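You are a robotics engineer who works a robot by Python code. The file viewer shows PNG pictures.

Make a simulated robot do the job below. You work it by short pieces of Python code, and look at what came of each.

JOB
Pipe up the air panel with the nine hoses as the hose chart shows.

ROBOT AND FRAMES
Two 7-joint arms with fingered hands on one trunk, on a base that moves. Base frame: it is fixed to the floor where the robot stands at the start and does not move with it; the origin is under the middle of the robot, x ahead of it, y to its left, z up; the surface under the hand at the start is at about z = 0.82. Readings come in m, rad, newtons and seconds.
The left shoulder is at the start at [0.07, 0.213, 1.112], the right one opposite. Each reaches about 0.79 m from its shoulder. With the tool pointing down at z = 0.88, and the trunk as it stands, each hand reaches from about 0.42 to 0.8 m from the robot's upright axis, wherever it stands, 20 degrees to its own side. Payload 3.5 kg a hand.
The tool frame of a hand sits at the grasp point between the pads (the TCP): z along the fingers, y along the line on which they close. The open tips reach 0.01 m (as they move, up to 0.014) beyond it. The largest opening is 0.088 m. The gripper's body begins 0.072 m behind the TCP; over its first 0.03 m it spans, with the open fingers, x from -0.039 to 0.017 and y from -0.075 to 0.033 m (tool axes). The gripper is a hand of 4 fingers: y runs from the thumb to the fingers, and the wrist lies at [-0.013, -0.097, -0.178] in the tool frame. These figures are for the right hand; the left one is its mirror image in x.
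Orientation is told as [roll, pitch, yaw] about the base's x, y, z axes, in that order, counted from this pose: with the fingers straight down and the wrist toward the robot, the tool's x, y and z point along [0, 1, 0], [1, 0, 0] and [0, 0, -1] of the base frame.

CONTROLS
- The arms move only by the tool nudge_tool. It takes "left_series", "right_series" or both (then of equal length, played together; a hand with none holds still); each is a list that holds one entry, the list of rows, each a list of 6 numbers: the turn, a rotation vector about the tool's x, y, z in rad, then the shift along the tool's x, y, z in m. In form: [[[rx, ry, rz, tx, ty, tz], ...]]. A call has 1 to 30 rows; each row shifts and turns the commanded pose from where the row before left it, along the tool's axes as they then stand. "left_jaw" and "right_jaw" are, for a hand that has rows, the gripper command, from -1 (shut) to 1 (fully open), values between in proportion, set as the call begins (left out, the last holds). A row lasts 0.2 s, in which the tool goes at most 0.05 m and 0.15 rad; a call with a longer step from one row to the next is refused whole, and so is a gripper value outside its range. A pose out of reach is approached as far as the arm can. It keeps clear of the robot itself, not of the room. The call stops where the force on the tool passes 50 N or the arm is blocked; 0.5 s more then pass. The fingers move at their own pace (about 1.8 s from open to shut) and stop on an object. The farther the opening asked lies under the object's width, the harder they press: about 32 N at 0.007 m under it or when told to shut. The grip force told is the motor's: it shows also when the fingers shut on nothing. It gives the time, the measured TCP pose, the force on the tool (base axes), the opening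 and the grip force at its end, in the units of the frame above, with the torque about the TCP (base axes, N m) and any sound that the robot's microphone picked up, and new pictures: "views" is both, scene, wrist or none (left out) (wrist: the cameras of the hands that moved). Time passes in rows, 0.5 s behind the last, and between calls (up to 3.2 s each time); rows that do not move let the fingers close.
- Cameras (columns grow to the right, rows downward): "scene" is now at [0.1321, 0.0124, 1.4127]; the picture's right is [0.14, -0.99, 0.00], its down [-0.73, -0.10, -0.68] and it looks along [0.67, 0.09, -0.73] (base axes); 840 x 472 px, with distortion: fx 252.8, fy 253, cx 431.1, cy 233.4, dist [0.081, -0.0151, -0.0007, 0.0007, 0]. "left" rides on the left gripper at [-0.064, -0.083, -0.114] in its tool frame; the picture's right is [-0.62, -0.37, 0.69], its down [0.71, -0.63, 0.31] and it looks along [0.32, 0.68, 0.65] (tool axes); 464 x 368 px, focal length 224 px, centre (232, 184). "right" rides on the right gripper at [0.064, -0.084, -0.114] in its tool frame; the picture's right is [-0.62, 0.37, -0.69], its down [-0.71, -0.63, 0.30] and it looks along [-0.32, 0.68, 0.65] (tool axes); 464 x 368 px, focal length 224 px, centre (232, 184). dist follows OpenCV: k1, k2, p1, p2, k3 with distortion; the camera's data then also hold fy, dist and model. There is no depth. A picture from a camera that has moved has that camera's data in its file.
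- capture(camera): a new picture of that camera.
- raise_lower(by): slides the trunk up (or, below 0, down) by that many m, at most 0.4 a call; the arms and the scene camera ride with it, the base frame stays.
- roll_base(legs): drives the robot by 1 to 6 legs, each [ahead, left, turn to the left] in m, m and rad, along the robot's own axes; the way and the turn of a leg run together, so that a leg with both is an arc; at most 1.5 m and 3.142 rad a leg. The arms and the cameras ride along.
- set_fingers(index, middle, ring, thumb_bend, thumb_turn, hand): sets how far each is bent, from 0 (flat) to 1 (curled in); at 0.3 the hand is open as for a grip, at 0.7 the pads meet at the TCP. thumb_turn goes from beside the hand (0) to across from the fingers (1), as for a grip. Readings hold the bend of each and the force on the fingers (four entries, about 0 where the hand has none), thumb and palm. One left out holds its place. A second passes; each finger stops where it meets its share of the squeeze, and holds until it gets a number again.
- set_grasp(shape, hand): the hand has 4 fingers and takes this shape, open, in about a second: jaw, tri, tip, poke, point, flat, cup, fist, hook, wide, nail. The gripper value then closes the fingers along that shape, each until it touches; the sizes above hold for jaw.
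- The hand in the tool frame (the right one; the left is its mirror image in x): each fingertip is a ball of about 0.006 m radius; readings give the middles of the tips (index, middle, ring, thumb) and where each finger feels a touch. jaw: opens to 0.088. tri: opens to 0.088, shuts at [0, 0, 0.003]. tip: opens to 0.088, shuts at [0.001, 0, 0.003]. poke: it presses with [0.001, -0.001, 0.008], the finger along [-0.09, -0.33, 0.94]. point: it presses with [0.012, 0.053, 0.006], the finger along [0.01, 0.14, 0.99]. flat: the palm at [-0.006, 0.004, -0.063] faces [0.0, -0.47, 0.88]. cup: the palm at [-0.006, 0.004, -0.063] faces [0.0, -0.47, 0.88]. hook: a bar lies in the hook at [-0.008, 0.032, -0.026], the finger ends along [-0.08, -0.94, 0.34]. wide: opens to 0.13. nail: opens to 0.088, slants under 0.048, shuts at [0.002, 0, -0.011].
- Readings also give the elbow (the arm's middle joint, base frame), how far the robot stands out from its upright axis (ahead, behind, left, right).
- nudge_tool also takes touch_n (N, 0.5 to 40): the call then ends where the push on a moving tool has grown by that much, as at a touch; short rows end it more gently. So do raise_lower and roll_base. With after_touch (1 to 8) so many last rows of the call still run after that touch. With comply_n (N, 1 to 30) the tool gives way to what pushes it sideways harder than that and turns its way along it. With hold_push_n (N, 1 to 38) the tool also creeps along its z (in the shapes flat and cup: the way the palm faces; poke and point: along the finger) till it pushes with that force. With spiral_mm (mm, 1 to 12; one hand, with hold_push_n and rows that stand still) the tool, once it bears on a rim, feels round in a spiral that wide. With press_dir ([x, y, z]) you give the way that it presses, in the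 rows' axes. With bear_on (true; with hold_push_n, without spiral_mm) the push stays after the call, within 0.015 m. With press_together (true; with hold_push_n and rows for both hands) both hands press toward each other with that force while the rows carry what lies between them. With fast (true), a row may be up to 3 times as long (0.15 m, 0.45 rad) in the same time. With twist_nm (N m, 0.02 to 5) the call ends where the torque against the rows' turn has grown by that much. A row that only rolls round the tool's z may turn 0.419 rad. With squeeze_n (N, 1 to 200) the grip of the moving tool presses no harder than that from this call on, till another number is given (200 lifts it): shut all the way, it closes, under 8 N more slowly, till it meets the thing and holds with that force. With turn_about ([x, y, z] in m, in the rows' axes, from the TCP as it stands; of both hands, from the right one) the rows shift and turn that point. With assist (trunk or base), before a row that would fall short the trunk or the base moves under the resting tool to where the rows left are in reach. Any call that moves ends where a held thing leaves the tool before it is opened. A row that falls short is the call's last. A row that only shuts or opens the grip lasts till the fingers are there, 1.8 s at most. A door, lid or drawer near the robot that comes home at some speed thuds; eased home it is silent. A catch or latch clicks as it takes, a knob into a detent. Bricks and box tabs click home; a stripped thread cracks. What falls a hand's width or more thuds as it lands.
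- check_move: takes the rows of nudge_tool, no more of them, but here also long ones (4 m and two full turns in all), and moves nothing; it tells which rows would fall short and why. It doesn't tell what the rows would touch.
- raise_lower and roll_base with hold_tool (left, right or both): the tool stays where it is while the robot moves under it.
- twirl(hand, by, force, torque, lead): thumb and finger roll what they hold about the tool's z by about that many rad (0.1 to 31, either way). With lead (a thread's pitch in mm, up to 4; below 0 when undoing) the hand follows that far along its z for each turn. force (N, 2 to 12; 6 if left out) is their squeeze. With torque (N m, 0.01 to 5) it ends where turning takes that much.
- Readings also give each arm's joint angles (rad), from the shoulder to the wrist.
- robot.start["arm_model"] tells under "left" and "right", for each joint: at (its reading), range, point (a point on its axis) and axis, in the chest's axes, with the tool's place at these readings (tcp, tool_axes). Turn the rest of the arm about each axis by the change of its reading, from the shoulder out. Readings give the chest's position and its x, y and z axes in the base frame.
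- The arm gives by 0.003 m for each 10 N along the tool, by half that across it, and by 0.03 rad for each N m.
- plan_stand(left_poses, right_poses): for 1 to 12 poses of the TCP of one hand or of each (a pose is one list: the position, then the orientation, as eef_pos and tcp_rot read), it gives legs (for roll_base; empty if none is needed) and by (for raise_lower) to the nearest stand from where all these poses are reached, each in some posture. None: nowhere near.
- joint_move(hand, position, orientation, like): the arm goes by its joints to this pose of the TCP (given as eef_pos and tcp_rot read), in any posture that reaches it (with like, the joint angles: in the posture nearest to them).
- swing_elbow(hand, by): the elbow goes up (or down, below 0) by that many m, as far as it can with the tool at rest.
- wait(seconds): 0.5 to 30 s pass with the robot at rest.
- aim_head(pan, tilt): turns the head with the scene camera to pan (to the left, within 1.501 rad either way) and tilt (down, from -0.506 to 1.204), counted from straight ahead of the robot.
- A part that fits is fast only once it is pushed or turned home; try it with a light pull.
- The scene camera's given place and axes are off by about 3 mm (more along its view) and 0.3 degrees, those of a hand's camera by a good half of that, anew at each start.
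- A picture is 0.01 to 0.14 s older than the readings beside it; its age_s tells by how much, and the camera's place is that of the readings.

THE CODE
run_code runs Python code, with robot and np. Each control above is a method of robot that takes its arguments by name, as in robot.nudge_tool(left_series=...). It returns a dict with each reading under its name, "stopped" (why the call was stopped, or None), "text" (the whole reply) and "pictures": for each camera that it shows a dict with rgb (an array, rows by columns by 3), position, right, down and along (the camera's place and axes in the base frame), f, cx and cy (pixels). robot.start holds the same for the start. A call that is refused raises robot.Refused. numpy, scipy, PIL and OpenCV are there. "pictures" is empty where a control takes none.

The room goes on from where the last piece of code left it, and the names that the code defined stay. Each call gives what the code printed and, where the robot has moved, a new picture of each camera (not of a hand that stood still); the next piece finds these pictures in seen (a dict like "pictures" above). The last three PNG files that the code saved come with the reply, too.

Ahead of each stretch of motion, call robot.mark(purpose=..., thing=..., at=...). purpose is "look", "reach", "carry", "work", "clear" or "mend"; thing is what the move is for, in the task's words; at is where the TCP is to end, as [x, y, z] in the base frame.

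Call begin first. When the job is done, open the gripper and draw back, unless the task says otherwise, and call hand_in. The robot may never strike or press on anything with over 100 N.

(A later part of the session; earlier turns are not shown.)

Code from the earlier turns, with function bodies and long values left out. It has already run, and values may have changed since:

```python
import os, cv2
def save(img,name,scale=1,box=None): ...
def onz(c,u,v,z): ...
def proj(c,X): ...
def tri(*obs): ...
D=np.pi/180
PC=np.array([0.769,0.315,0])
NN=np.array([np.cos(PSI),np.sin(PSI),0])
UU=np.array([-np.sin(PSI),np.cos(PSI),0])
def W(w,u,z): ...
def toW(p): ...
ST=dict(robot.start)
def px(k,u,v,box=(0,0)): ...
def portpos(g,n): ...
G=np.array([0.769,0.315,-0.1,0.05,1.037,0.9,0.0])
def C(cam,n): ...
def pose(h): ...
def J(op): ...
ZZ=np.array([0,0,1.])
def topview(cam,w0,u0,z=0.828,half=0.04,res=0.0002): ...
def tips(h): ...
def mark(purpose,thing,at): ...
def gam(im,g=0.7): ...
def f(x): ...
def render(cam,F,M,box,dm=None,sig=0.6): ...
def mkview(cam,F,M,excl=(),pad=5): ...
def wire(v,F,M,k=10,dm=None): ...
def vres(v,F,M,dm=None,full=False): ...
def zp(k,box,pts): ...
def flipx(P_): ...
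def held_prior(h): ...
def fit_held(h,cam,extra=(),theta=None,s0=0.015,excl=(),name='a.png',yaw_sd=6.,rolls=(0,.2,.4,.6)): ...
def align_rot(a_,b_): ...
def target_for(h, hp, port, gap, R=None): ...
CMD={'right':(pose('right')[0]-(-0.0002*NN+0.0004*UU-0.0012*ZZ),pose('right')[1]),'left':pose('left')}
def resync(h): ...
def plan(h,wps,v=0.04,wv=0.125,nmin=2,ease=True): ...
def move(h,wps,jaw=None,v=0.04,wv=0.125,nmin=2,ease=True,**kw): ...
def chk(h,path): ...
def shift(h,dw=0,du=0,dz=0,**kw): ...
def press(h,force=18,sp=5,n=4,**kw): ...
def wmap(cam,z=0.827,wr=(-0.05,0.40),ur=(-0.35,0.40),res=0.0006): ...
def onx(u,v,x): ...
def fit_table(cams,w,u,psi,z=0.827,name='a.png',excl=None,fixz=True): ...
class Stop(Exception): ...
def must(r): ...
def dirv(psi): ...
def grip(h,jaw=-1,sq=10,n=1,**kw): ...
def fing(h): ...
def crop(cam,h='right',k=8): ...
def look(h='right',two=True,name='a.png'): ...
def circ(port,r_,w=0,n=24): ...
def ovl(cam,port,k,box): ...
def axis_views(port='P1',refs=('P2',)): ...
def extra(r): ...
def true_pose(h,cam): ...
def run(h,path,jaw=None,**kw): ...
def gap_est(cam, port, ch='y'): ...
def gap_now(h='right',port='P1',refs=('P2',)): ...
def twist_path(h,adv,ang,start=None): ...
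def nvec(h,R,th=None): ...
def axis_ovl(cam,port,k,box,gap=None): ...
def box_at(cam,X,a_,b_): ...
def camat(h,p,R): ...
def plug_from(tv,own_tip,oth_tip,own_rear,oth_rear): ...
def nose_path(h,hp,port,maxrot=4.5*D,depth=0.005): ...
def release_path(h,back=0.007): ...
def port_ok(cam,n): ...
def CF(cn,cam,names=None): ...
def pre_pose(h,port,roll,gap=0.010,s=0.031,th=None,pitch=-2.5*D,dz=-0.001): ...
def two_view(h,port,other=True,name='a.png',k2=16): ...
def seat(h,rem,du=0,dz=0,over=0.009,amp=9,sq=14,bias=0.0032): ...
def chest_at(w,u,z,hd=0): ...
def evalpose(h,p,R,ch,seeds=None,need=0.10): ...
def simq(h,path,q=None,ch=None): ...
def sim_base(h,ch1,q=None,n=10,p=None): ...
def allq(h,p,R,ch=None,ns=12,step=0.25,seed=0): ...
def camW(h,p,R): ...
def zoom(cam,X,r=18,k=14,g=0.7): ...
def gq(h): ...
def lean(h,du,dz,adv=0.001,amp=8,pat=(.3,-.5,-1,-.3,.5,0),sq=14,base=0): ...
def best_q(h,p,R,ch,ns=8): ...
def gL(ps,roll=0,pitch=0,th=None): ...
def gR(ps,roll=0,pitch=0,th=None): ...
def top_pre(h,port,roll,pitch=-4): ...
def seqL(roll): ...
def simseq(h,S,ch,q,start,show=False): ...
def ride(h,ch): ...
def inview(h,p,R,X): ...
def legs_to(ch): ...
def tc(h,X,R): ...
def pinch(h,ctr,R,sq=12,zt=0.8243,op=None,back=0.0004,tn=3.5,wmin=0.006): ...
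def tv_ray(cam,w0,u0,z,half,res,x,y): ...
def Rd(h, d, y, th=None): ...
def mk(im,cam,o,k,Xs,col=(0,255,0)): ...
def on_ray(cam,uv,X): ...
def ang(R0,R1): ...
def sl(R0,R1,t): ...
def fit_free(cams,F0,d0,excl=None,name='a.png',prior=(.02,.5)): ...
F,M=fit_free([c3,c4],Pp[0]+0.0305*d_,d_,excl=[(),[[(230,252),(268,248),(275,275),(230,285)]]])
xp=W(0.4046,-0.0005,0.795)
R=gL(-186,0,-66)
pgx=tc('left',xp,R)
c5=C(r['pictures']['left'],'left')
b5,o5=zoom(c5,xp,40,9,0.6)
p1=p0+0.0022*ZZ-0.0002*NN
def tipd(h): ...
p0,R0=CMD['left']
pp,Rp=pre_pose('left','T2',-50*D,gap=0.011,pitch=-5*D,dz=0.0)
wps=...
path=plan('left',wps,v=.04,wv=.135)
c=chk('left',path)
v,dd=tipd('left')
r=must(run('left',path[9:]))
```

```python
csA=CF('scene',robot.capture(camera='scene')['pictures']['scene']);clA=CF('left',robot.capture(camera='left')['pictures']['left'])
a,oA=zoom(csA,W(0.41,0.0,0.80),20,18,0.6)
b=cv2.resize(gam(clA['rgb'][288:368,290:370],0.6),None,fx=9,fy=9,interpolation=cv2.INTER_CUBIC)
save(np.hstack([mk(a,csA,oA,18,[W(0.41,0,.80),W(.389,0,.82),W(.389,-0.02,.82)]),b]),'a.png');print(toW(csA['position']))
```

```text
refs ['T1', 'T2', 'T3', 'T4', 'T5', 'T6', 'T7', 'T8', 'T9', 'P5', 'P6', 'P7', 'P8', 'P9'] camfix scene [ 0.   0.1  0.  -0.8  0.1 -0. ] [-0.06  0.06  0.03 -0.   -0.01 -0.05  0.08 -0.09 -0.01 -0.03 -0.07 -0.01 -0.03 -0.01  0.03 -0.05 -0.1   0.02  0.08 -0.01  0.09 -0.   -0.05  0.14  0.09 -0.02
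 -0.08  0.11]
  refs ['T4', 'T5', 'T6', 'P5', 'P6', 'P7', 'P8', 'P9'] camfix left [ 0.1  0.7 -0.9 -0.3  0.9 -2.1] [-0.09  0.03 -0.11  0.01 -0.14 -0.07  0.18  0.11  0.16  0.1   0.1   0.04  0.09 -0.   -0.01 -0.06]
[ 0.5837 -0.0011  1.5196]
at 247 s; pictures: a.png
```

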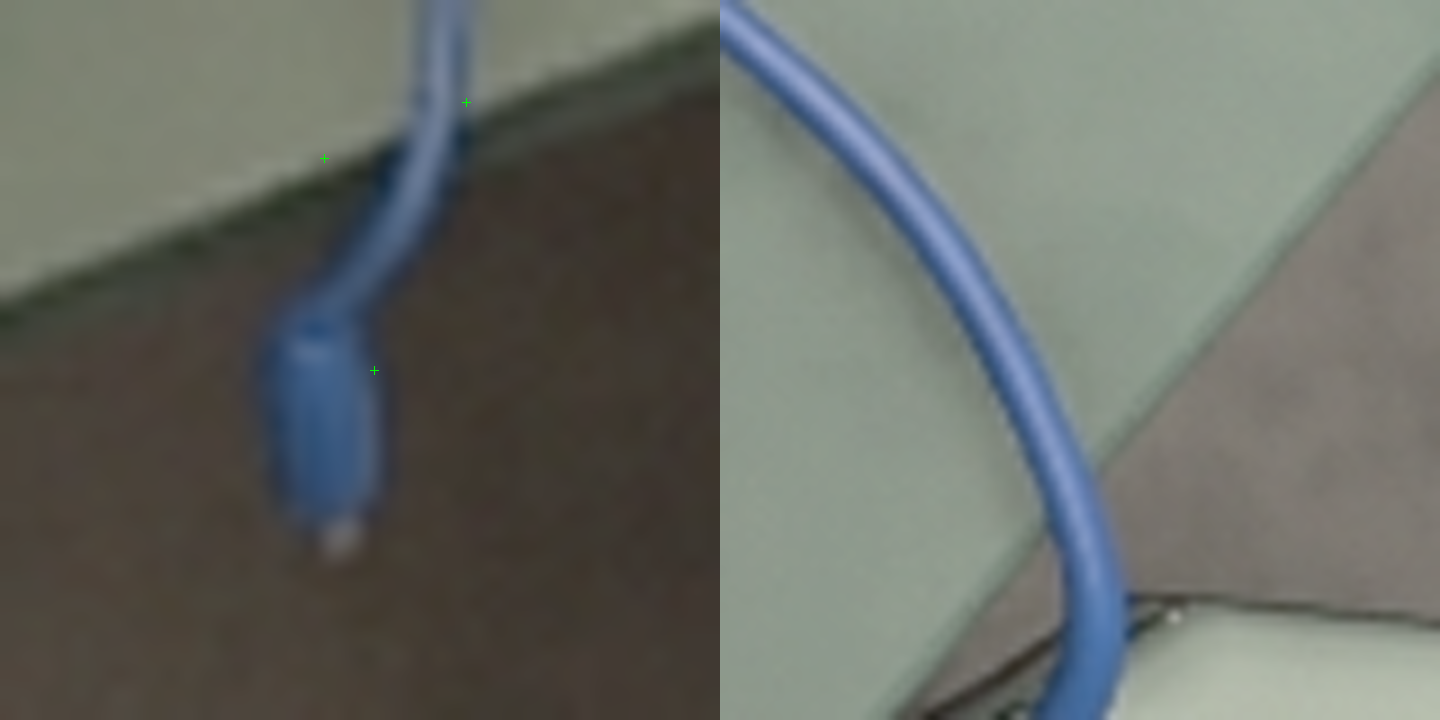

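```python
for z in (.79,.795,.80): print(toW(onz(csA,*px(18,322,415,oA),z)))
xp=onz(csA,*px(18,322,410,oA),0.795);R=gL(-186,0,-66);pgx=tc('left',xp,R);p0,R0=CMD['left']
path=plan('left',[(W(.37,-.015,.90),gL(-150,0,-35)),(pgx-0.036*R[:,2],R)],wv=.135);c=chk('left',path+[(pgx-0.02*R[:,2],R),(pgx,R)]);print(len(path),simq('left',path+[(pgx,R)]))
assert 'every row' in c['text']
mark('mend','dangling plug of the blue hose from port 4',pgx)
r=must(run('left',path,jaw=J(0.028),views='wrist'))
c4=C(r['pictures']['left'],'left');b4,o4=zoom(c4,xp,40,9,0.5);save(mk(b4,c4,o4,9,[xp]),'a.png')
```

```text
[0.4102 0.008  0.79  ]
[0.4114 0.008  0.795 ]
[0.4126 0.0079 0.8   ]
every row is in reach
15 (array([ 1.5729,  0.0825,  0.1801,  2.2081, -0.7537,  0.8588, -2.2181]), 0.16, 0.346, 0.0)
left W[0.4257 0.0078 0.8308] F[0.3, -0.5, 0.7] w0.0257 grip0.0 stop=None err [ 0.6 -0.7 -0.4] 0.008 
   q [ 1.63  0.1   0.2   2.36 -0.8   0.94 -2.31] elb [0.3  0.18 1.21] chart [0.427, 0.42, 0.388, 0.24, 0.381] chestz 1.2206
at 253 s; pictures: scene, left, a.png
```

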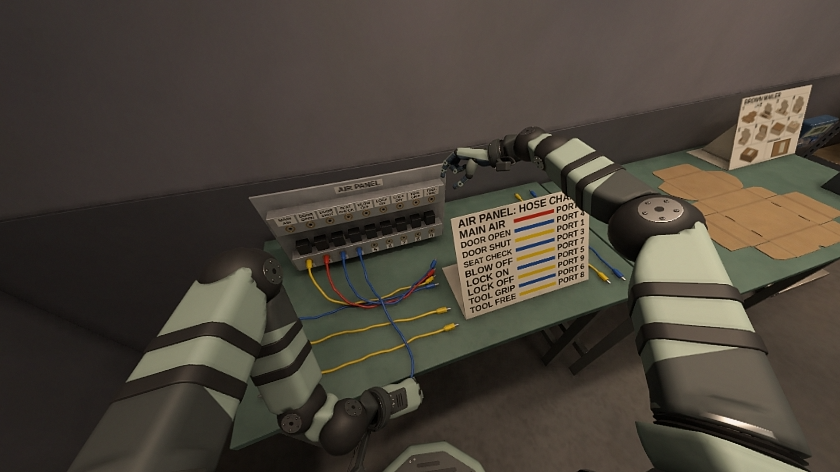

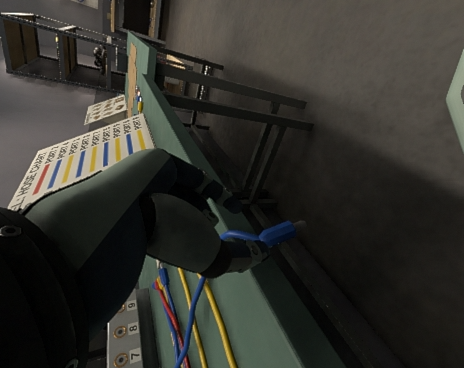

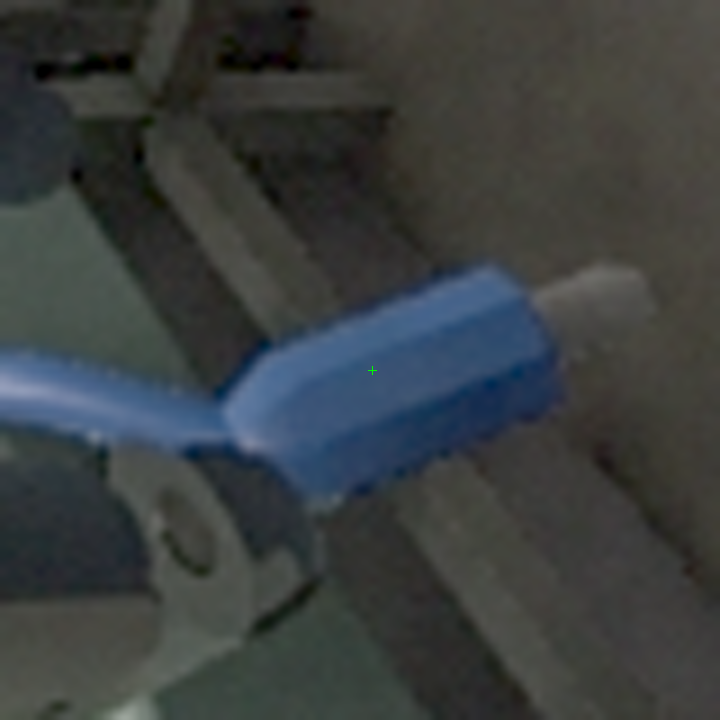

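```python
Pp=[]
for a_,b_ in (((320,328),(250,442)),((340,538),(635,295)),((322,415),(397,383))):
    X,e=tri((csA,*px(18,*a_,oA)),(c4,*px(9,*b_,o4)));Pp.append(X);print(toW(X),e)
d_=Pp[1]-Pp[0];print(np.linalg.norm(d_));d_/=np.linalg.norm(d_);print(toW(PC+d_))
ex=[[(228,244),(262,243),(272,256),(268,275),(228,285)]]
F,M=fit_free([c4,csA],Pp[0]+0.029*d_,d_,excl=[ex,()])
F1,M1=fit_free([c4],F,M[:,0],excl=[ex],name=None)
print(toW(F-0.016*M[:,0]),toW(F1-0.016*M1[:,0]),np.round(toW(PC+M.T),2))
```

```text
[0.4031 0.0063 0.8042] [0.001, 0.001]
[0.4195 0.0098 0.7691] [0.0005, 0.0005]
[0.4102 0.0084 0.7922] [0.0006, 0.0006]
0.038853181032788155
[ 0.4197  0.0902 -0.9032]
  F [0.4128 0.008  0.7795] d [ 0.3582 -0.0053 -0.9336] roll 39 cost 13.7
  F [0.4127 0.0078 0.7791] d [ 0.3772  0.0084 -0.9261] roll 39 cost 13.6
  F [0.4128 0.008  0.7795] d [ 0.3529 -0.0065 -0.9357] roll 40 cost 13.6
  F [0.4109 0.0062 0.7772] d [ 0.3572 -0.008  -0.934 ] roll 7 cost 15.1
  F [0.4106 0.0057 0.7766] d [ 0.3718  0.0013 -0.9283] roll 7 cost 15.1
  F [0.4117 0.007  0.7783] d [ 0.3422 -0.0248 -0.9393] roll 6 cost 15.1
[0.4072 0.0081 0.7945] [0.4046 0.0057 0.7914] [[ 0.35 -0.01 -0.94]
 [ 0.72 -0.63  0.28]
 [ 0.59  0.78  0.22]]
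at 253 s; pictures: a.png
```

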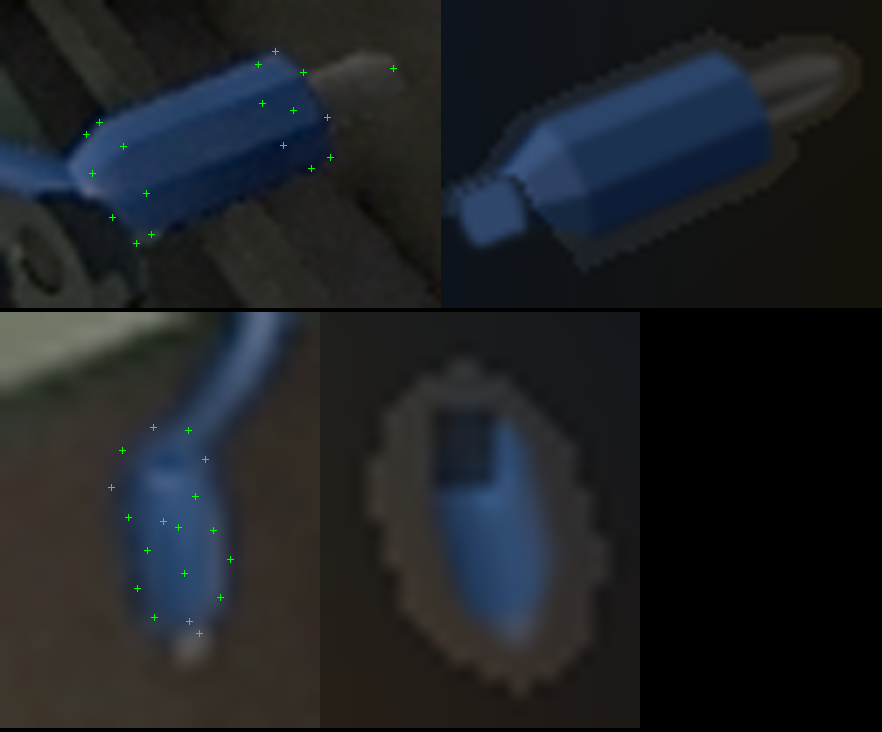

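```python
xp=W(0.4048,0.0078,0.7938);R=gL(-183,0,-67);pgx=tc('left',xp,R)
path=plan('left',[(pgx-0.02*R[:,2],R),(pgx,R)],v=0.008,wv=.08)
r=must(run('left',path,touch_n=4,views='wrist'));print(toW(tips('left')))
c5=C(r['pictures']['left'],'left');b5,o5=zoom(c5,xp,40,9,0.5)
p0,R0=CMD['left'];p1=p0+0.7*(pgx-pose('left')[0])
r=run('left',[(p1,R0)]*5,jaw=-1,squeeze_n=9,views='wrist');fing('left');gq('left');print(toW(tips('left')),tipd('left'))
c6=C(r['pictures']['left'],'left');b6,o6=zoom(c6,xp,40,9,0.5)
save(np.hstack([mk(b5,c5,o5,9,[xp,F,F+0.014*M[:,0]]),mk(b6,c6,o6,9,[xp,F,F+0.014*M[:,0]])]),'a.png')
```

```text
left W[0.4053 0.0073 0.7945] F[-0.4, 0.4, -0.2] w0.0257 grip0.1 stop=None err [-0.4  0.2 -2.1] 0.006 
   q [ 1.54  0.09  0.19  2.21 -0.79  0.92 -2.25] elb [0.31 0.18 1.19] chart [0.42, 0.404, 0.368, 0.23, 0.36] chestz 1.2206
[[ 0.406  -0.0121  0.7918]
 [ 0.4142  0.0107  0.8334]
 [ 0.4037  0.0136  0.8451]
 [ 0.4033  0.027   0.7915]]
left W[0.4057 0.0085 0.7982] F[0.7, 0.4, 0.6] w0.0123 grip6.8 stop=None err [-0.2  1.6  0.7] 0.004 
   q [ 1.55  0.09  0.19  2.21 -0.79  0.92 -2.25] elb [0.31 0.18 1.18] chart [0.42, 0.405, 0.369, 0.23, 0.361] chestz 1.2206
   tips [-0.0005, 0.0106, 0.0028] [-0.0001, -0.011, 0.0024] ff [4.3, 0.0, 0.0, 0.0, 4.2, 0.0] touch [[-0.001, 0.007, 0.0017], None, None, [-0.0005, -0.005, 0.0013]] t 256.5
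   gq (out,fwd mm) index (-1.1, -0.4) thumb (-1.1, -0.5) span 12.0 width 0.0123
[[ 0.4056 -0.0021  0.7954]
 [ 0.4163  0.0117  0.8395]
 [ 0.405   0.0139  0.8505]
 [ 0.4043  0.0195  0.796 ]] (array([-0.4, 21.6,  0.4]), 21.6)
at 256 s; pictures: scene, left, a.png
```

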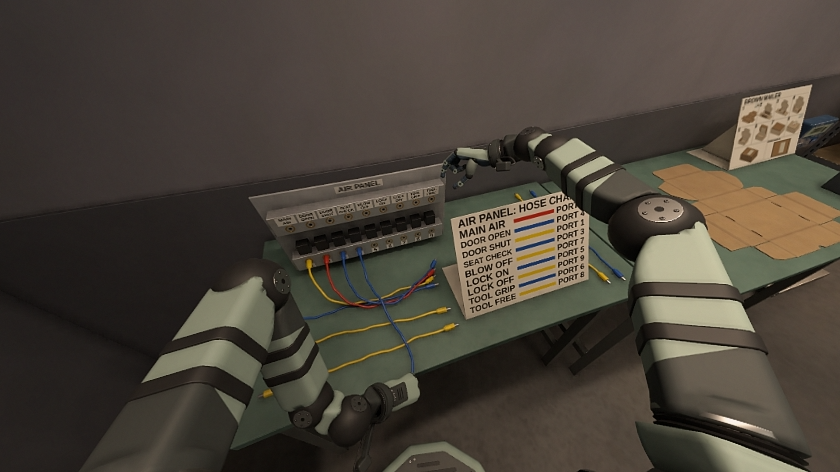

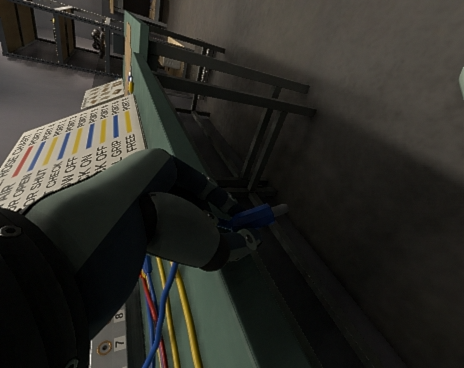

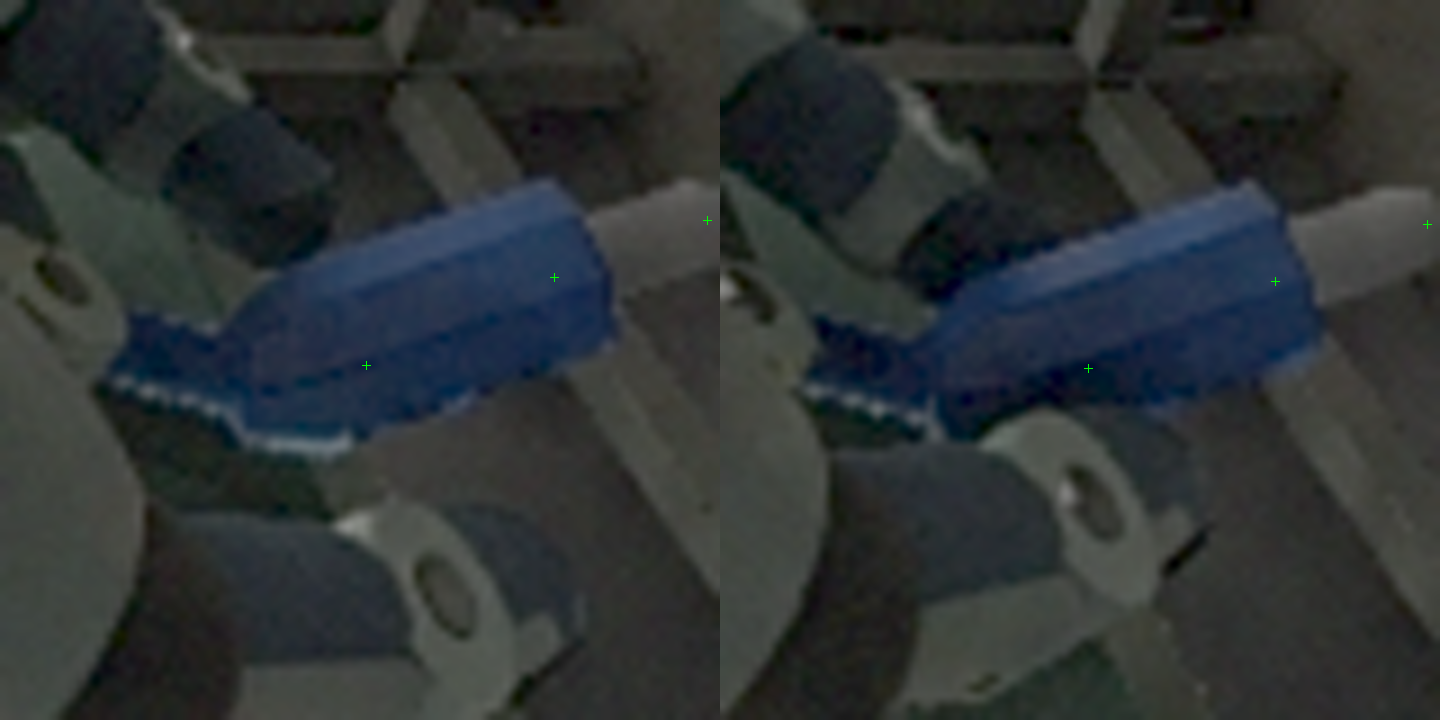

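```python
def grip_ok(h,wmin=0.0098):
    o=gq(h);v,dd=tipd(h);print('   tipd',v,dd,'ff',ST[h+'_finger forces'])
    return o is not None and ST[h+'_width']>=wmin and abs(o[0][0]+o[1][0])/2<1.9 and abs(v[0])<5
p0,R0=CMD['left']
wps=[(p0+.045*ZZ,gL(-178,0,-62)),(W(.35,-.025,.90),gL(-135,0,-25)),(W(.22,.03,0.99),gL(-70,-22)),(W(.085,.135,1.033),gL(-8,-48,-4)),(pp,Rp)]
path=plan('left',wps,v=.04,wv=.135);print(len(path),simq('left',path));c=chk('left',path)
assert 'every row' in c['text']
mark('carry','blue hose from port 4 to DOOR OPEN',pp)
r=must(run('left',path[:9]))
assert grip_ok('left')
CMD['left']=path[8]
r=must(run('left',path[9:]));print(grip_ok('left'))
tv=two_view('left','T2')
```

```text
30 (array([ 2.2841,  0.446 ,  0.388 ,  1.652 ,  0.5266, -0.0942,  1.9136]), 0.14, 0.339, 0.0)
every row is in reach
left W[ 0.3491 -0.0242  0.8996] F[-0.8, -0.5, -0.1] w0.0086 grip8.9 stop=None err [-1.2  0.8 -0.1] 0.002 
   q [ 2.04  0.21  0.34  2.26 -0.26  0.56 -0.64] elb [0.32 0.22 1.33] chart [0.506, 0.38, 0.341, 0.191, 0.301] chestz 1.2202
   gq (out,fwd mm) index (-1.8, 0.9) thumb (-2.1, -0.6) span 13.6 width 0.0086
   tipd [-1.  18.7 -0.2] 18.7 ff [8.2, 0.1, 0.0, 0.1, 8.3, 0.0]
Traceback (most recent call last):
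  File "code150", line 11, in <module>
    assert grip_ok('left')
           ~~~~~~~^^^^^^^^
AssertionError
at 259 s; pictures: scene, left
```

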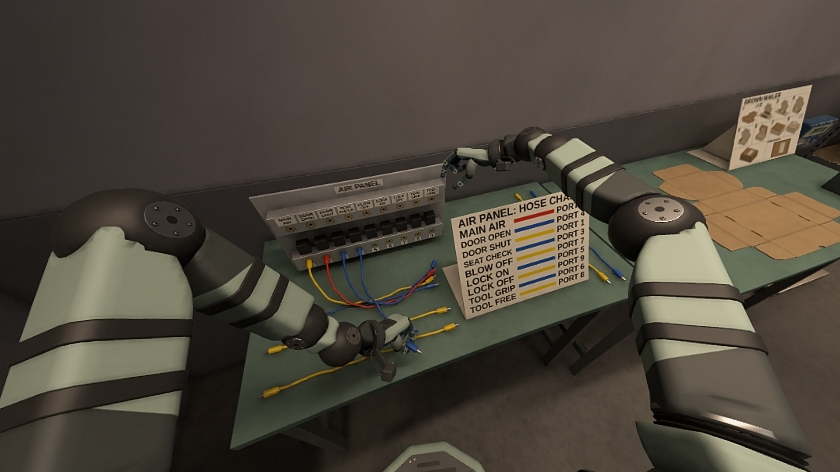

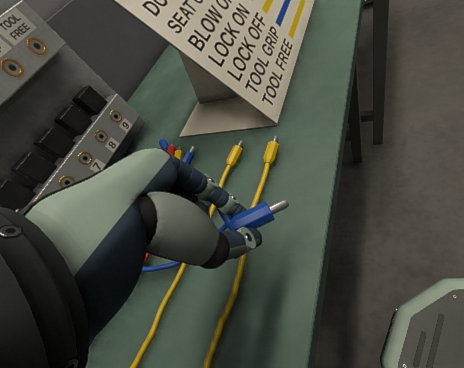

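```python
R=gL(-102,-4,0);xq=W(0.348,-0.088,0.8275);pgx=tc('left',xq,R)
path=plan('left',[(pgx+0.025*ZZ+0.012*UU,gL(-108,-4,-4)),(pgx+0.006*ZZ,R)],wv=.135);print(len(path),simq('left',path))
mark('mend','blue plug, set on the bench for a new grip',pgx)
r=must(run('left',path,jaw=-1,squeeze_n=5));gq('left')
r=run('left',[(pgx+d*ZZ,R) for d in (.003,.0005,-.002)],touch_n=3,views='wrist');gq('left');print(toW(tips('left')))
save(cv2.resize(gam(r['pictures']['left']['rgb'][170:270,184:324],0.7),None,fx=7,fy=7,interpolation=cv2.INTER_CUBIC),'a.png')
```

```text
7 (array([ 1.5278,  0.2279,  0.4697,  2.0099, -0.5341,  0.8758, -0.3931]), 0.27, 0.302, 0.0)
left W[ 0.3472 -0.0855  0.8346] F[-1.1, -0.1, 0.1] w0.0051 grip3.6 stop=None err [ 0.5  0.6 -0.7] 0.004 
   q [ 1.53  0.23  0.46  2.02 -0.56  0.88 -0.41] elb [0.31 0.21 1.18] chart [0.447, 0.352, 0.305, 0.121, 0.232] chestz 1.2202
   gq (out,fwd mm) index (-2.6, -0.7) thumb (-4.2, -3.5) span 12.6 width 0.0051
left W[ 0.3453 -0.0864  0.8298] F[-0.3, 0.5, 2.5] w0.0051 grip2.9 stop=stopped in row 3 (left hand): the force on the tool changed by as much as was asked; the commanded pose now lies on the row's line, as far along as the tool got err [-1.4 -0.3  2.5] 0.004 
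   q [ 1.51  0.22  0.46  2.   -0.56  0.87 -0.41] elb [0.31 0.21 1.18] chart [0.445, 0.35, 0.302, 0.119, 0.229] chestz 1.2201
   gq (out,fwd mm) index (-2.3, 0.2) thumb (-2.0, -3.1) span 12.3 width 0.0051
[[ 0.3382 -0.0904  0.8279]
 [ 0.3383 -0.0496  0.8581]
 [ 0.3379 -0.0361  0.8525]
 [ 0.3549 -0.0867  0.828 ]]
at 262 s; pictures: scene, left, a.png
```

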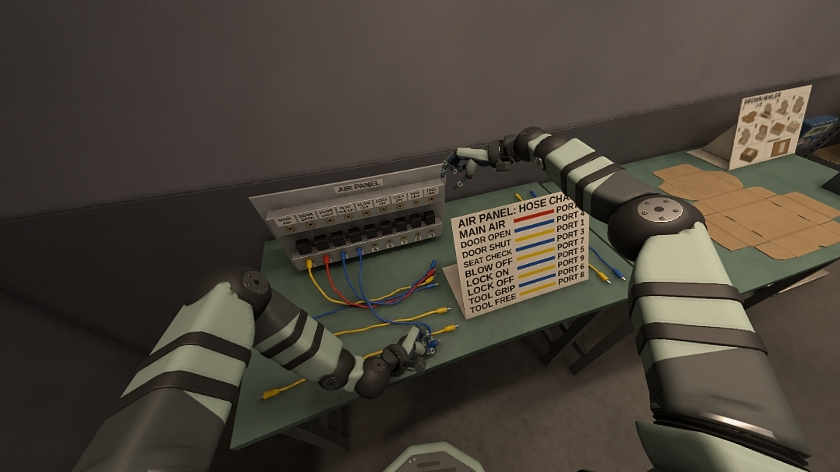

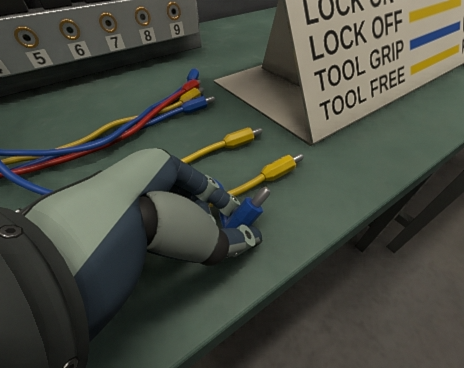

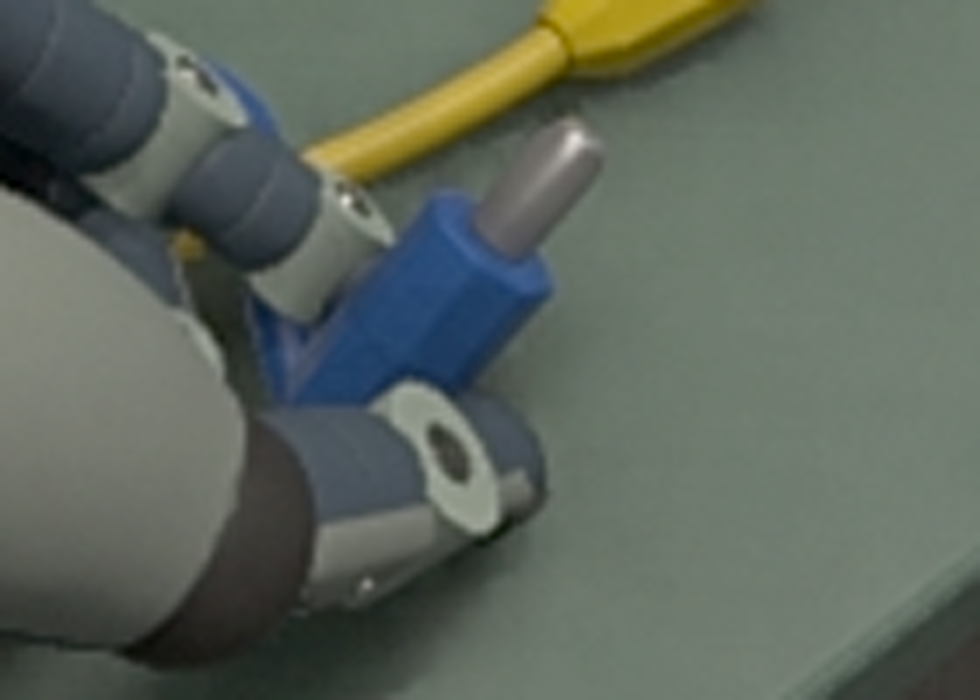

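```python
R=gL(-104,-4,0);xq=W(0.350,-0.156,0.8285);pg1=tc('left',xq,R);p0,R0=CMD['left']
path=plan('left',[(p0+0.005*ZZ-0.012*UU,R0),(pg1+0.005*ZZ+0.012*UU,R),(pg1,R)],v=0.02);print(len(path),simq('left',path))
r=must(run('left',path));gq('left')
r=run('left',[(pg1,R)]*3,jaw=J(0.02),views='wrist');fing('left');print(toW(tips('left')))
cam=CF('left',r['pictures']['left'])
save(np.hstack([topview(cam,0.35,-0.156,.827,half=0.045,res=0.00013),cv2.resize(gam(r['pictures']['left']['rgb'][170:269,184:324],0.7),None,fx=7,fy=7,interpolation=cv2.INTER_CUBIC)[:693]]) if False else topview(cam,0.35,-0.156,.827,half=0.045,res=0.00013),'a.png')
```

```text
5 (array([ 1.487 ,  0.0966,  0.6518,  1.8468, -0.2271,  0.8484, -0.1799]), 0.5, 0.244, 0.0)
left W[ 0.3501 -0.1535  0.832 ] F[0.8, 0.8, 1.6] w0.0049 grip2.7 stop=None err [1.6 0.6 1.7] 0.007 
   q [ 1.49  0.09  0.65  1.86 -0.23  0.87 -0.18] elb [0.31 0.17 1.18] chart [0.406, 0.283, 0.246, 0.061, 0.19] chestz 1.2193
   gq (out,fwd mm) index (-3.8, -1.0) thumb (-4.3, -2.0) span 10.1 width 0.0049
left W[ 0.3504 -0.1536  0.8317] F[-1.6, 1.0, 3.6] w0.0211 grip0.1 stop=None err [1.9 0.5 1.4] 0.007 
   q [ 1.49  0.09  0.65  1.86 -0.23  0.87 -0.18] elb [0.31 0.17 1.18] chart [0.406, 0.283, 0.245, 0.061, 0.189] chestz 1.2193
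   tips [-0.0006, 0.016, 0.0034] [-0.0001, -0.0165, 0.0029] ff [2.1, 0.0, 0.0, 0.0, 0.1, 0.0] touch [[0.0034, 0.0284, -0.007], None, None, None] t 264.4
[[ 0.3358 -0.1601  0.8286]
 [ 0.3449 -0.1222  0.854 ]
 [ 0.3433 -0.1068  0.8508]
 [ 0.367  -0.1516  0.8307]]
  refs ['P7', 'P8', 'P9'] camfix left [-0.9  0.5 -0.3 -0.7 -2.8 -2.7] [-0.08  0.08 -0.05  0.06 -0.03 -0.04]
at 265 s; pictures: scene, left, a.png
```

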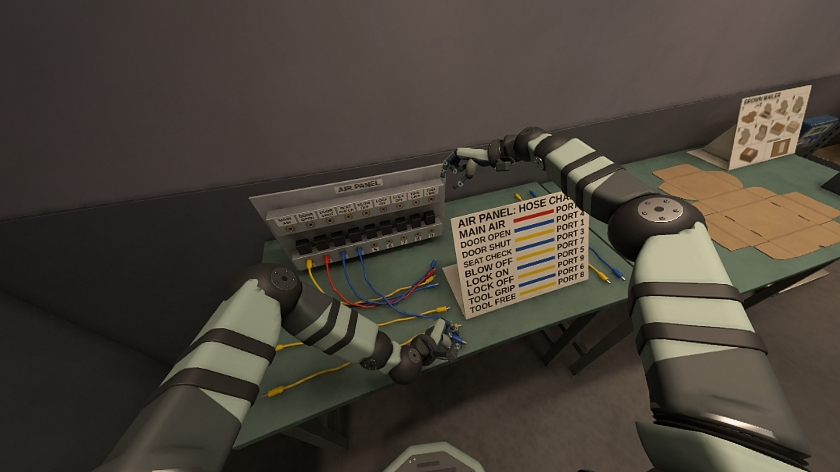

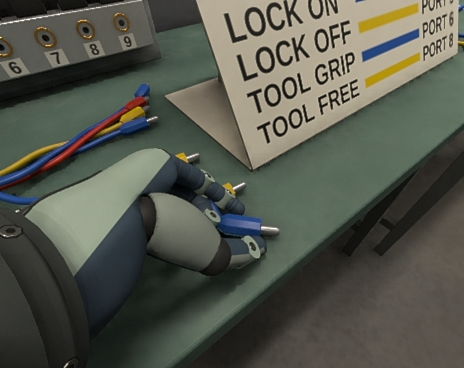

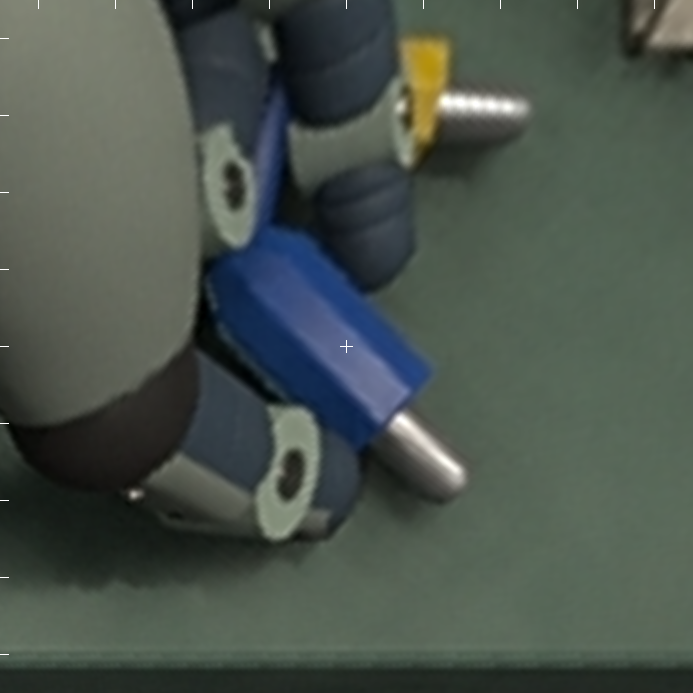

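```python
c0=C(cam['raw'],'left')
def tvp(camv,cam0,w0,u0,half,res,x,y,z=.827):
    # pixel of a topview made with camv -> point on plane z as seen by cam0
    X=W(w0+y*res-half,u0-(x*res-half),z);return onz(cam0,*proj(camv,np.array([X]))[0],z)
A_=tvp(cam,c0,.35,-.156,.045,.00013,390,415);B_=tvp(cam,c0,.35,-.156,.045,.00013,455,485);print(toW(A_),toW(B_))
ctr,ps_=fit_table([c0],*toW(A_-0.012*(B_-A_)/np.linalg.norm(B_-A_))[:2],-137*D,excl=[[[(150,225),(225,232),(262,237),(266,262),(150,290)],[(150,150),(246,195),(246,216),(220,212),(218,232),(150,232)]]],name='b.png')
```

```text
[ 0.3591 -0.1632  0.827 ] [ 0.3683 -0.1716  0.827 ]
plug centre W [ 0.3472 -0.1574  0.8201] psi -129.5 roll 44 pitch -10.8 cost 53.7
at 265 s; pictures: b.png
```

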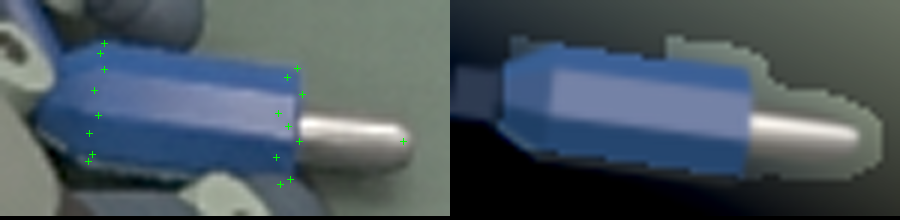

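```python
R=gL(-135,-3.5,0);xq=W(0.3475,-0.1526,0.827);p0,R0=CMD['left']
pg1=tc('left',xq,R)
r=must(move('left',[(p0+0.004*ZZ,sl(R0,R,.15)),(pg1+0.005*ZZ,R)],jaw=J(0.024),v=0.01,wv=.13,views='wrist'))
c1=C(r['pictures']['left'],'left');save(topview(c1,0.3475,-0.1526,.827,half=0.04,res=0.00013),'b.png');print(toW(tips('left')))
```

```text
left W[ 0.3445 -0.1514  0.8328] F[-1.2, 0.6, 1.7] w0.0238 grip0.1 stop=None err [-0.8  0.2 -1. ] 0.008 
   q [ 1.6   0.07  0.48  1.64 -0.42  0.19 -0.42] elb [0.31 0.17 1.2 ] chart [0.409, 0.272, 0.216, 0.061, 0.18] chestz 1.2193
[[ 0.3333 -0.167   0.828 ]
 [ 0.3233 -0.1262  0.8582]
 [ 0.3146 -0.1141  0.8527]
 [ 0.3602 -0.1384  0.8314]]
at 266 s; pictures: scene, left, b.png
```

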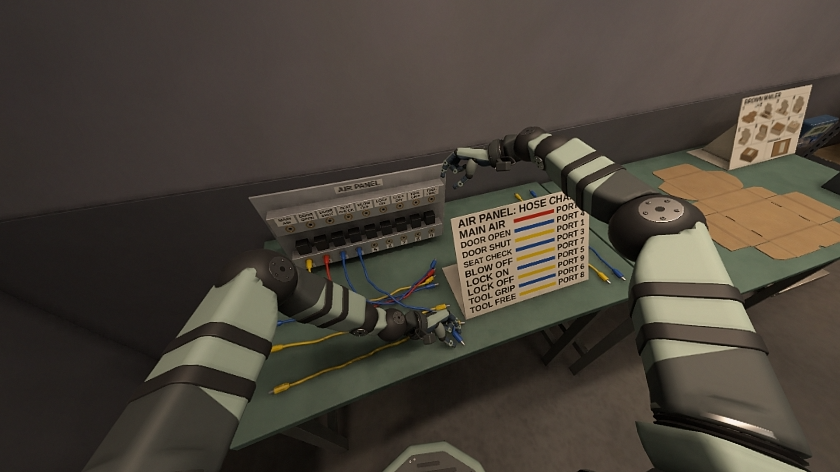

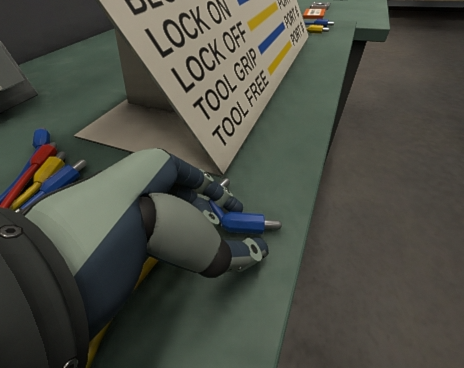

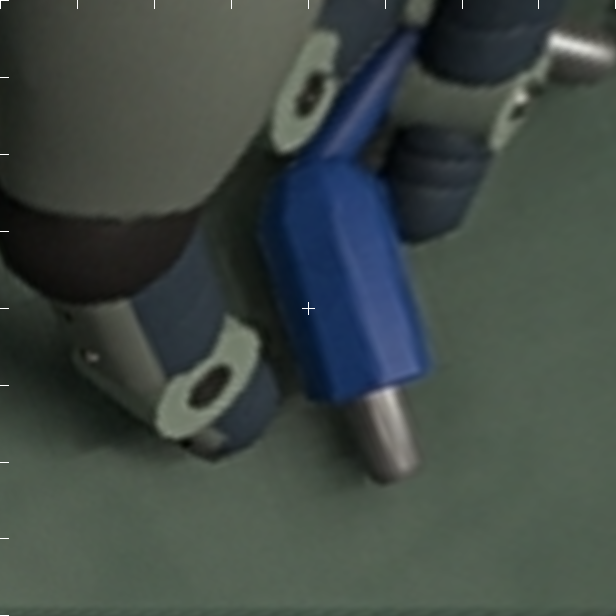

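```python
R=gL(-153,-3,0);xq=W(0.3432,-0.1568,0.8245);p0,R0=CMD['left'];pg1=tc('left',xq,R)
path=plan('left',[(pg1+0.006*ZZ,R)],v=0.01,wv=.11,ease=False)+[(pg1+d*ZZ,R) for d in (.003,.0,.0004)]
r=run('left',path,touch_n=3.5,after_touch=1,views='wrist');fing('left')
c1=C(r['pictures']['left'],'left');save(topview(c1,0.3432,-0.1568,.827,half=0.04,res=0.00013),'b.png');print(toW(tips('left')))
```

```text
left W[ 0.3406 -0.1561  0.8308] F[-0.2, -0.5, 2.9] w0.0252 grip0.2 stop=None err [-0.2  0.5  4.1] 0.006 
   q [ 1.57  0.    0.44  1.39 -0.48 -0.21 -0.48] elb [0.31 0.15 1.19] chart [0.391, 0.244, 0.183, 0.054, 0.163] chestz 1.2193
   tips [-0.0003, 0.0155, 0.0018] [0.0005, -0.0202, 0.0033] ff [0.2, 0.0, 0.1, 0.0, 0.0, 0.1] touch [[0.0034, 0.0284, -0.007], None, None, None] t 269.9
[[ 0.3349 -0.1704  0.8289]
 [ 0.3122 -0.1393  0.8537]
 [ 0.3005 -0.1305  0.8492]
 [ 0.3516 -0.1388  0.8292]]
at 270 s; pictures: scene, left, b.png
```

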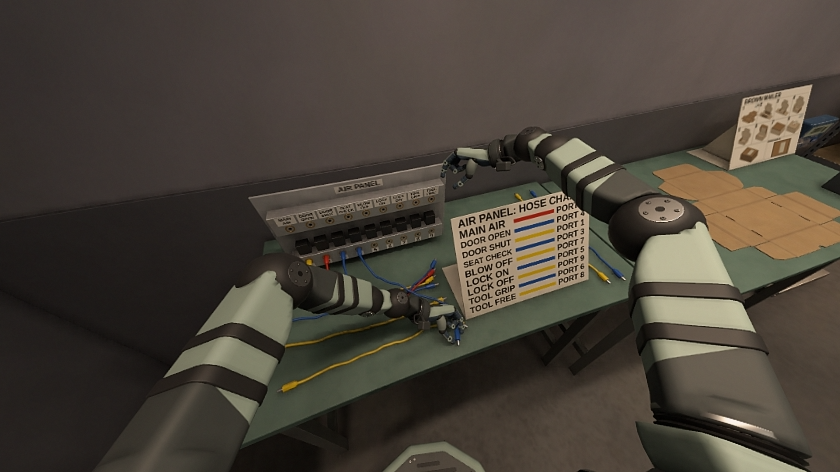

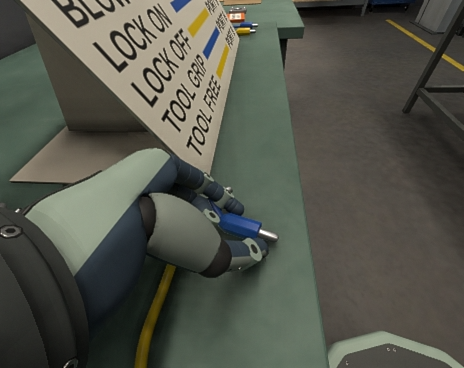

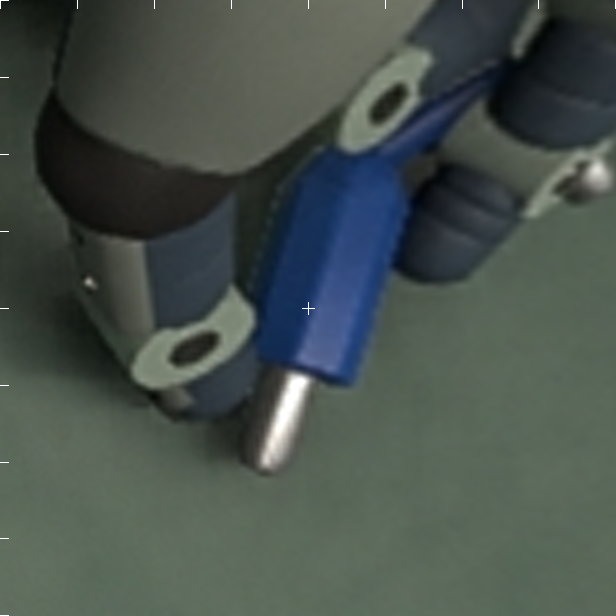

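```python
p0,R0=pose('left');R0=CMD['left'][1]
r=must(move('left',[(p0+0.026*ZZ-0.004*NN,R0)],v=0.012,views='wrist'));resync('left')
c1=C(r['pictures']['left'],'left');cs=CF('scene',robot.capture(camera='scene')['pictures']['scene'])
save(np.hstack([topview(c1,0.34,-0.16,.827,half=0.06,res=0.00018),topview(cs,0.34,-0.16,.827,half=0.06,res=0.00018)]),'b.png');print(toW(tips('left')))
```

```text
left W[ 0.3455 -0.1559  0.8616] F[-1.1, 0.2, 0.0] w0.0243 grip0.1 stop=None err [0.8 0.2 4.8] 0.005 
   q [ 1.67  0.01  0.46  1.5  -0.47 -0.18 -0.46] elb [0.31 0.15 1.22] chart [0.402, 0.248, 0.187, 0.068, 0.176] chestz 1.2192
  refs ['T1', 'T2', 'T3', 'T4', 'T5', 'T6', 'T7', 'T8', 'T9', 'P5', 'P6', 'P7', 'P8', 'P9'] camfix scene [-0.   0.1 -0.1 -0.8  0.2 -0.1] [-0.05  0.01 -0.03  0.03  0.04 -0.04  0.03 -0.07 -0.06 -0.05 -0.03 -0.   -0.08 -0.02 -0.02 -0.03 -0.06  0.01  0.13 -0.01  0.1  -0.01  0.02  0.15  0.04 -0.03
 -0.    0.12]
[[ 0.3389 -0.1728  0.8585]
 [ 0.317  -0.139   0.8857]
 [ 0.3052 -0.1299  0.8819]
 [ 0.3564 -0.1386  0.86  ]]
at 271 s; pictures: scene, left, b.png
```

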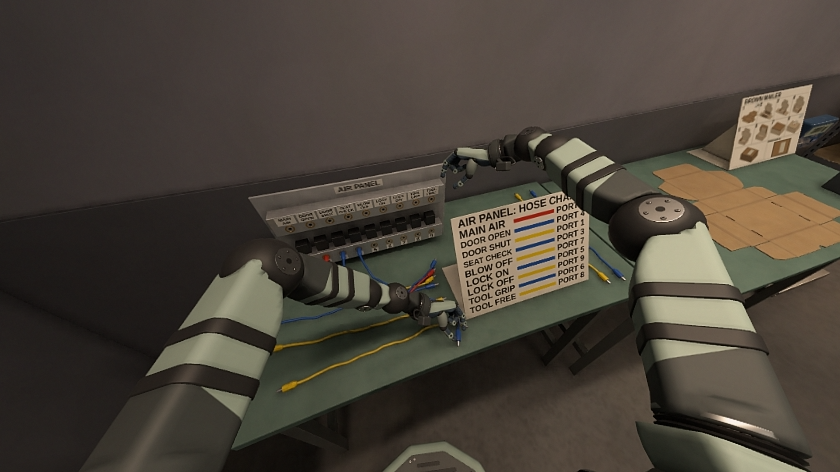

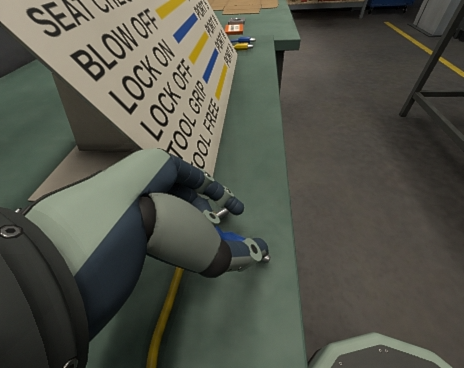

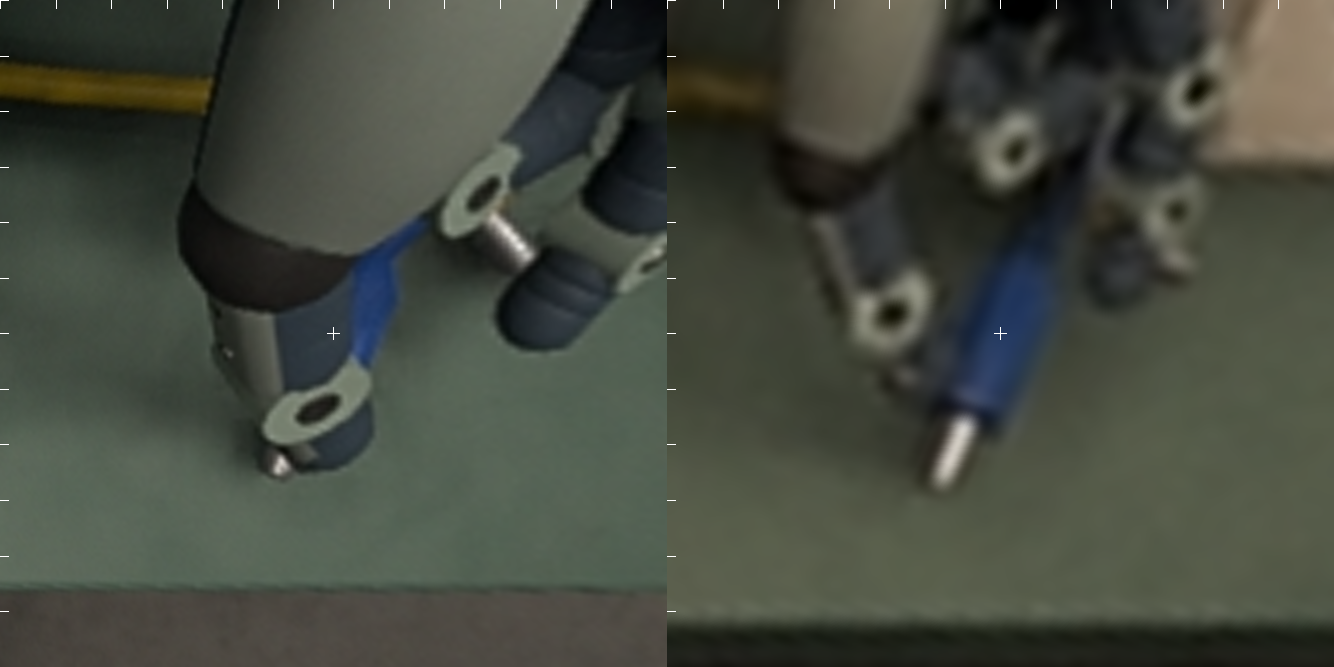

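```python
R=gL(-150,-3,0);yv=toW(PC+R[:,1]);idx=np.array([0.338,-0.1765,0.8285]);c_=idx-0.024*yv;pg1=tc('left',W(*c_),R);print(c_)
r=must(move('left',[(pg1+0.02*ZZ,R),(pg1,R)],jaw=J(0.036),v=0.01,touch_n=4))
print(toW(tips('left')))
r=must(move('left',[(pg1+0.012*UU-0.001*NN,R)],v=0.004,touch_n=4,views='wrist'))
c1=C(r['pictures']['left'],'left');save(topview(c1,0.345,-0.15,.827,half=0.04,res=0.00013),'b.png');print(toW(tips('left')))
```

```text
[ 0.35   -0.1557  0.8298]
left W[ 0.3491 -0.1579  0.8326] F[-0.3, -0.5, 1.1] w0.0357 grip0.0 stop=None err [ 1.5 -2.5  1. ] 0.005 
   q [ 1.58  0.01  0.45  1.45 -0.48 -0.13 -0.47] elb [0.31 0.15 1.2 ] chart [0.395, 0.251, 0.19, 0.059, 0.17] chestz 1.2193
[[ 0.339  -0.1801  0.8286]
 [ 0.3207 -0.1392  0.8554]
 [ 0.3101 -0.1297  0.8524]
 [ 0.363  -0.1371  0.8317]]
left W[ 0.3481 -0.1439  0.8301] F[-0.5, 0.3, 0.3] w0.0364 grip0.0 stop=None err [-0.5 -0.5 -1.5] 0.004 
   q [ 1.58  0.04  0.43  1.48 -0.5  -0.13 -0.49] elb [0.31 0.16 1.2 ] chart [0.401, 0.263, 0.202, 0.068, 0.179] chestz 1.2193
[[ 0.3381 -0.1661  0.826 ]
 [ 0.3197 -0.1252  0.8529]
 [ 0.3092 -0.1157  0.85  ]
 [ 0.3621 -0.1231  0.8293]]
at 275 s; pictures: scene, left, b.png
```

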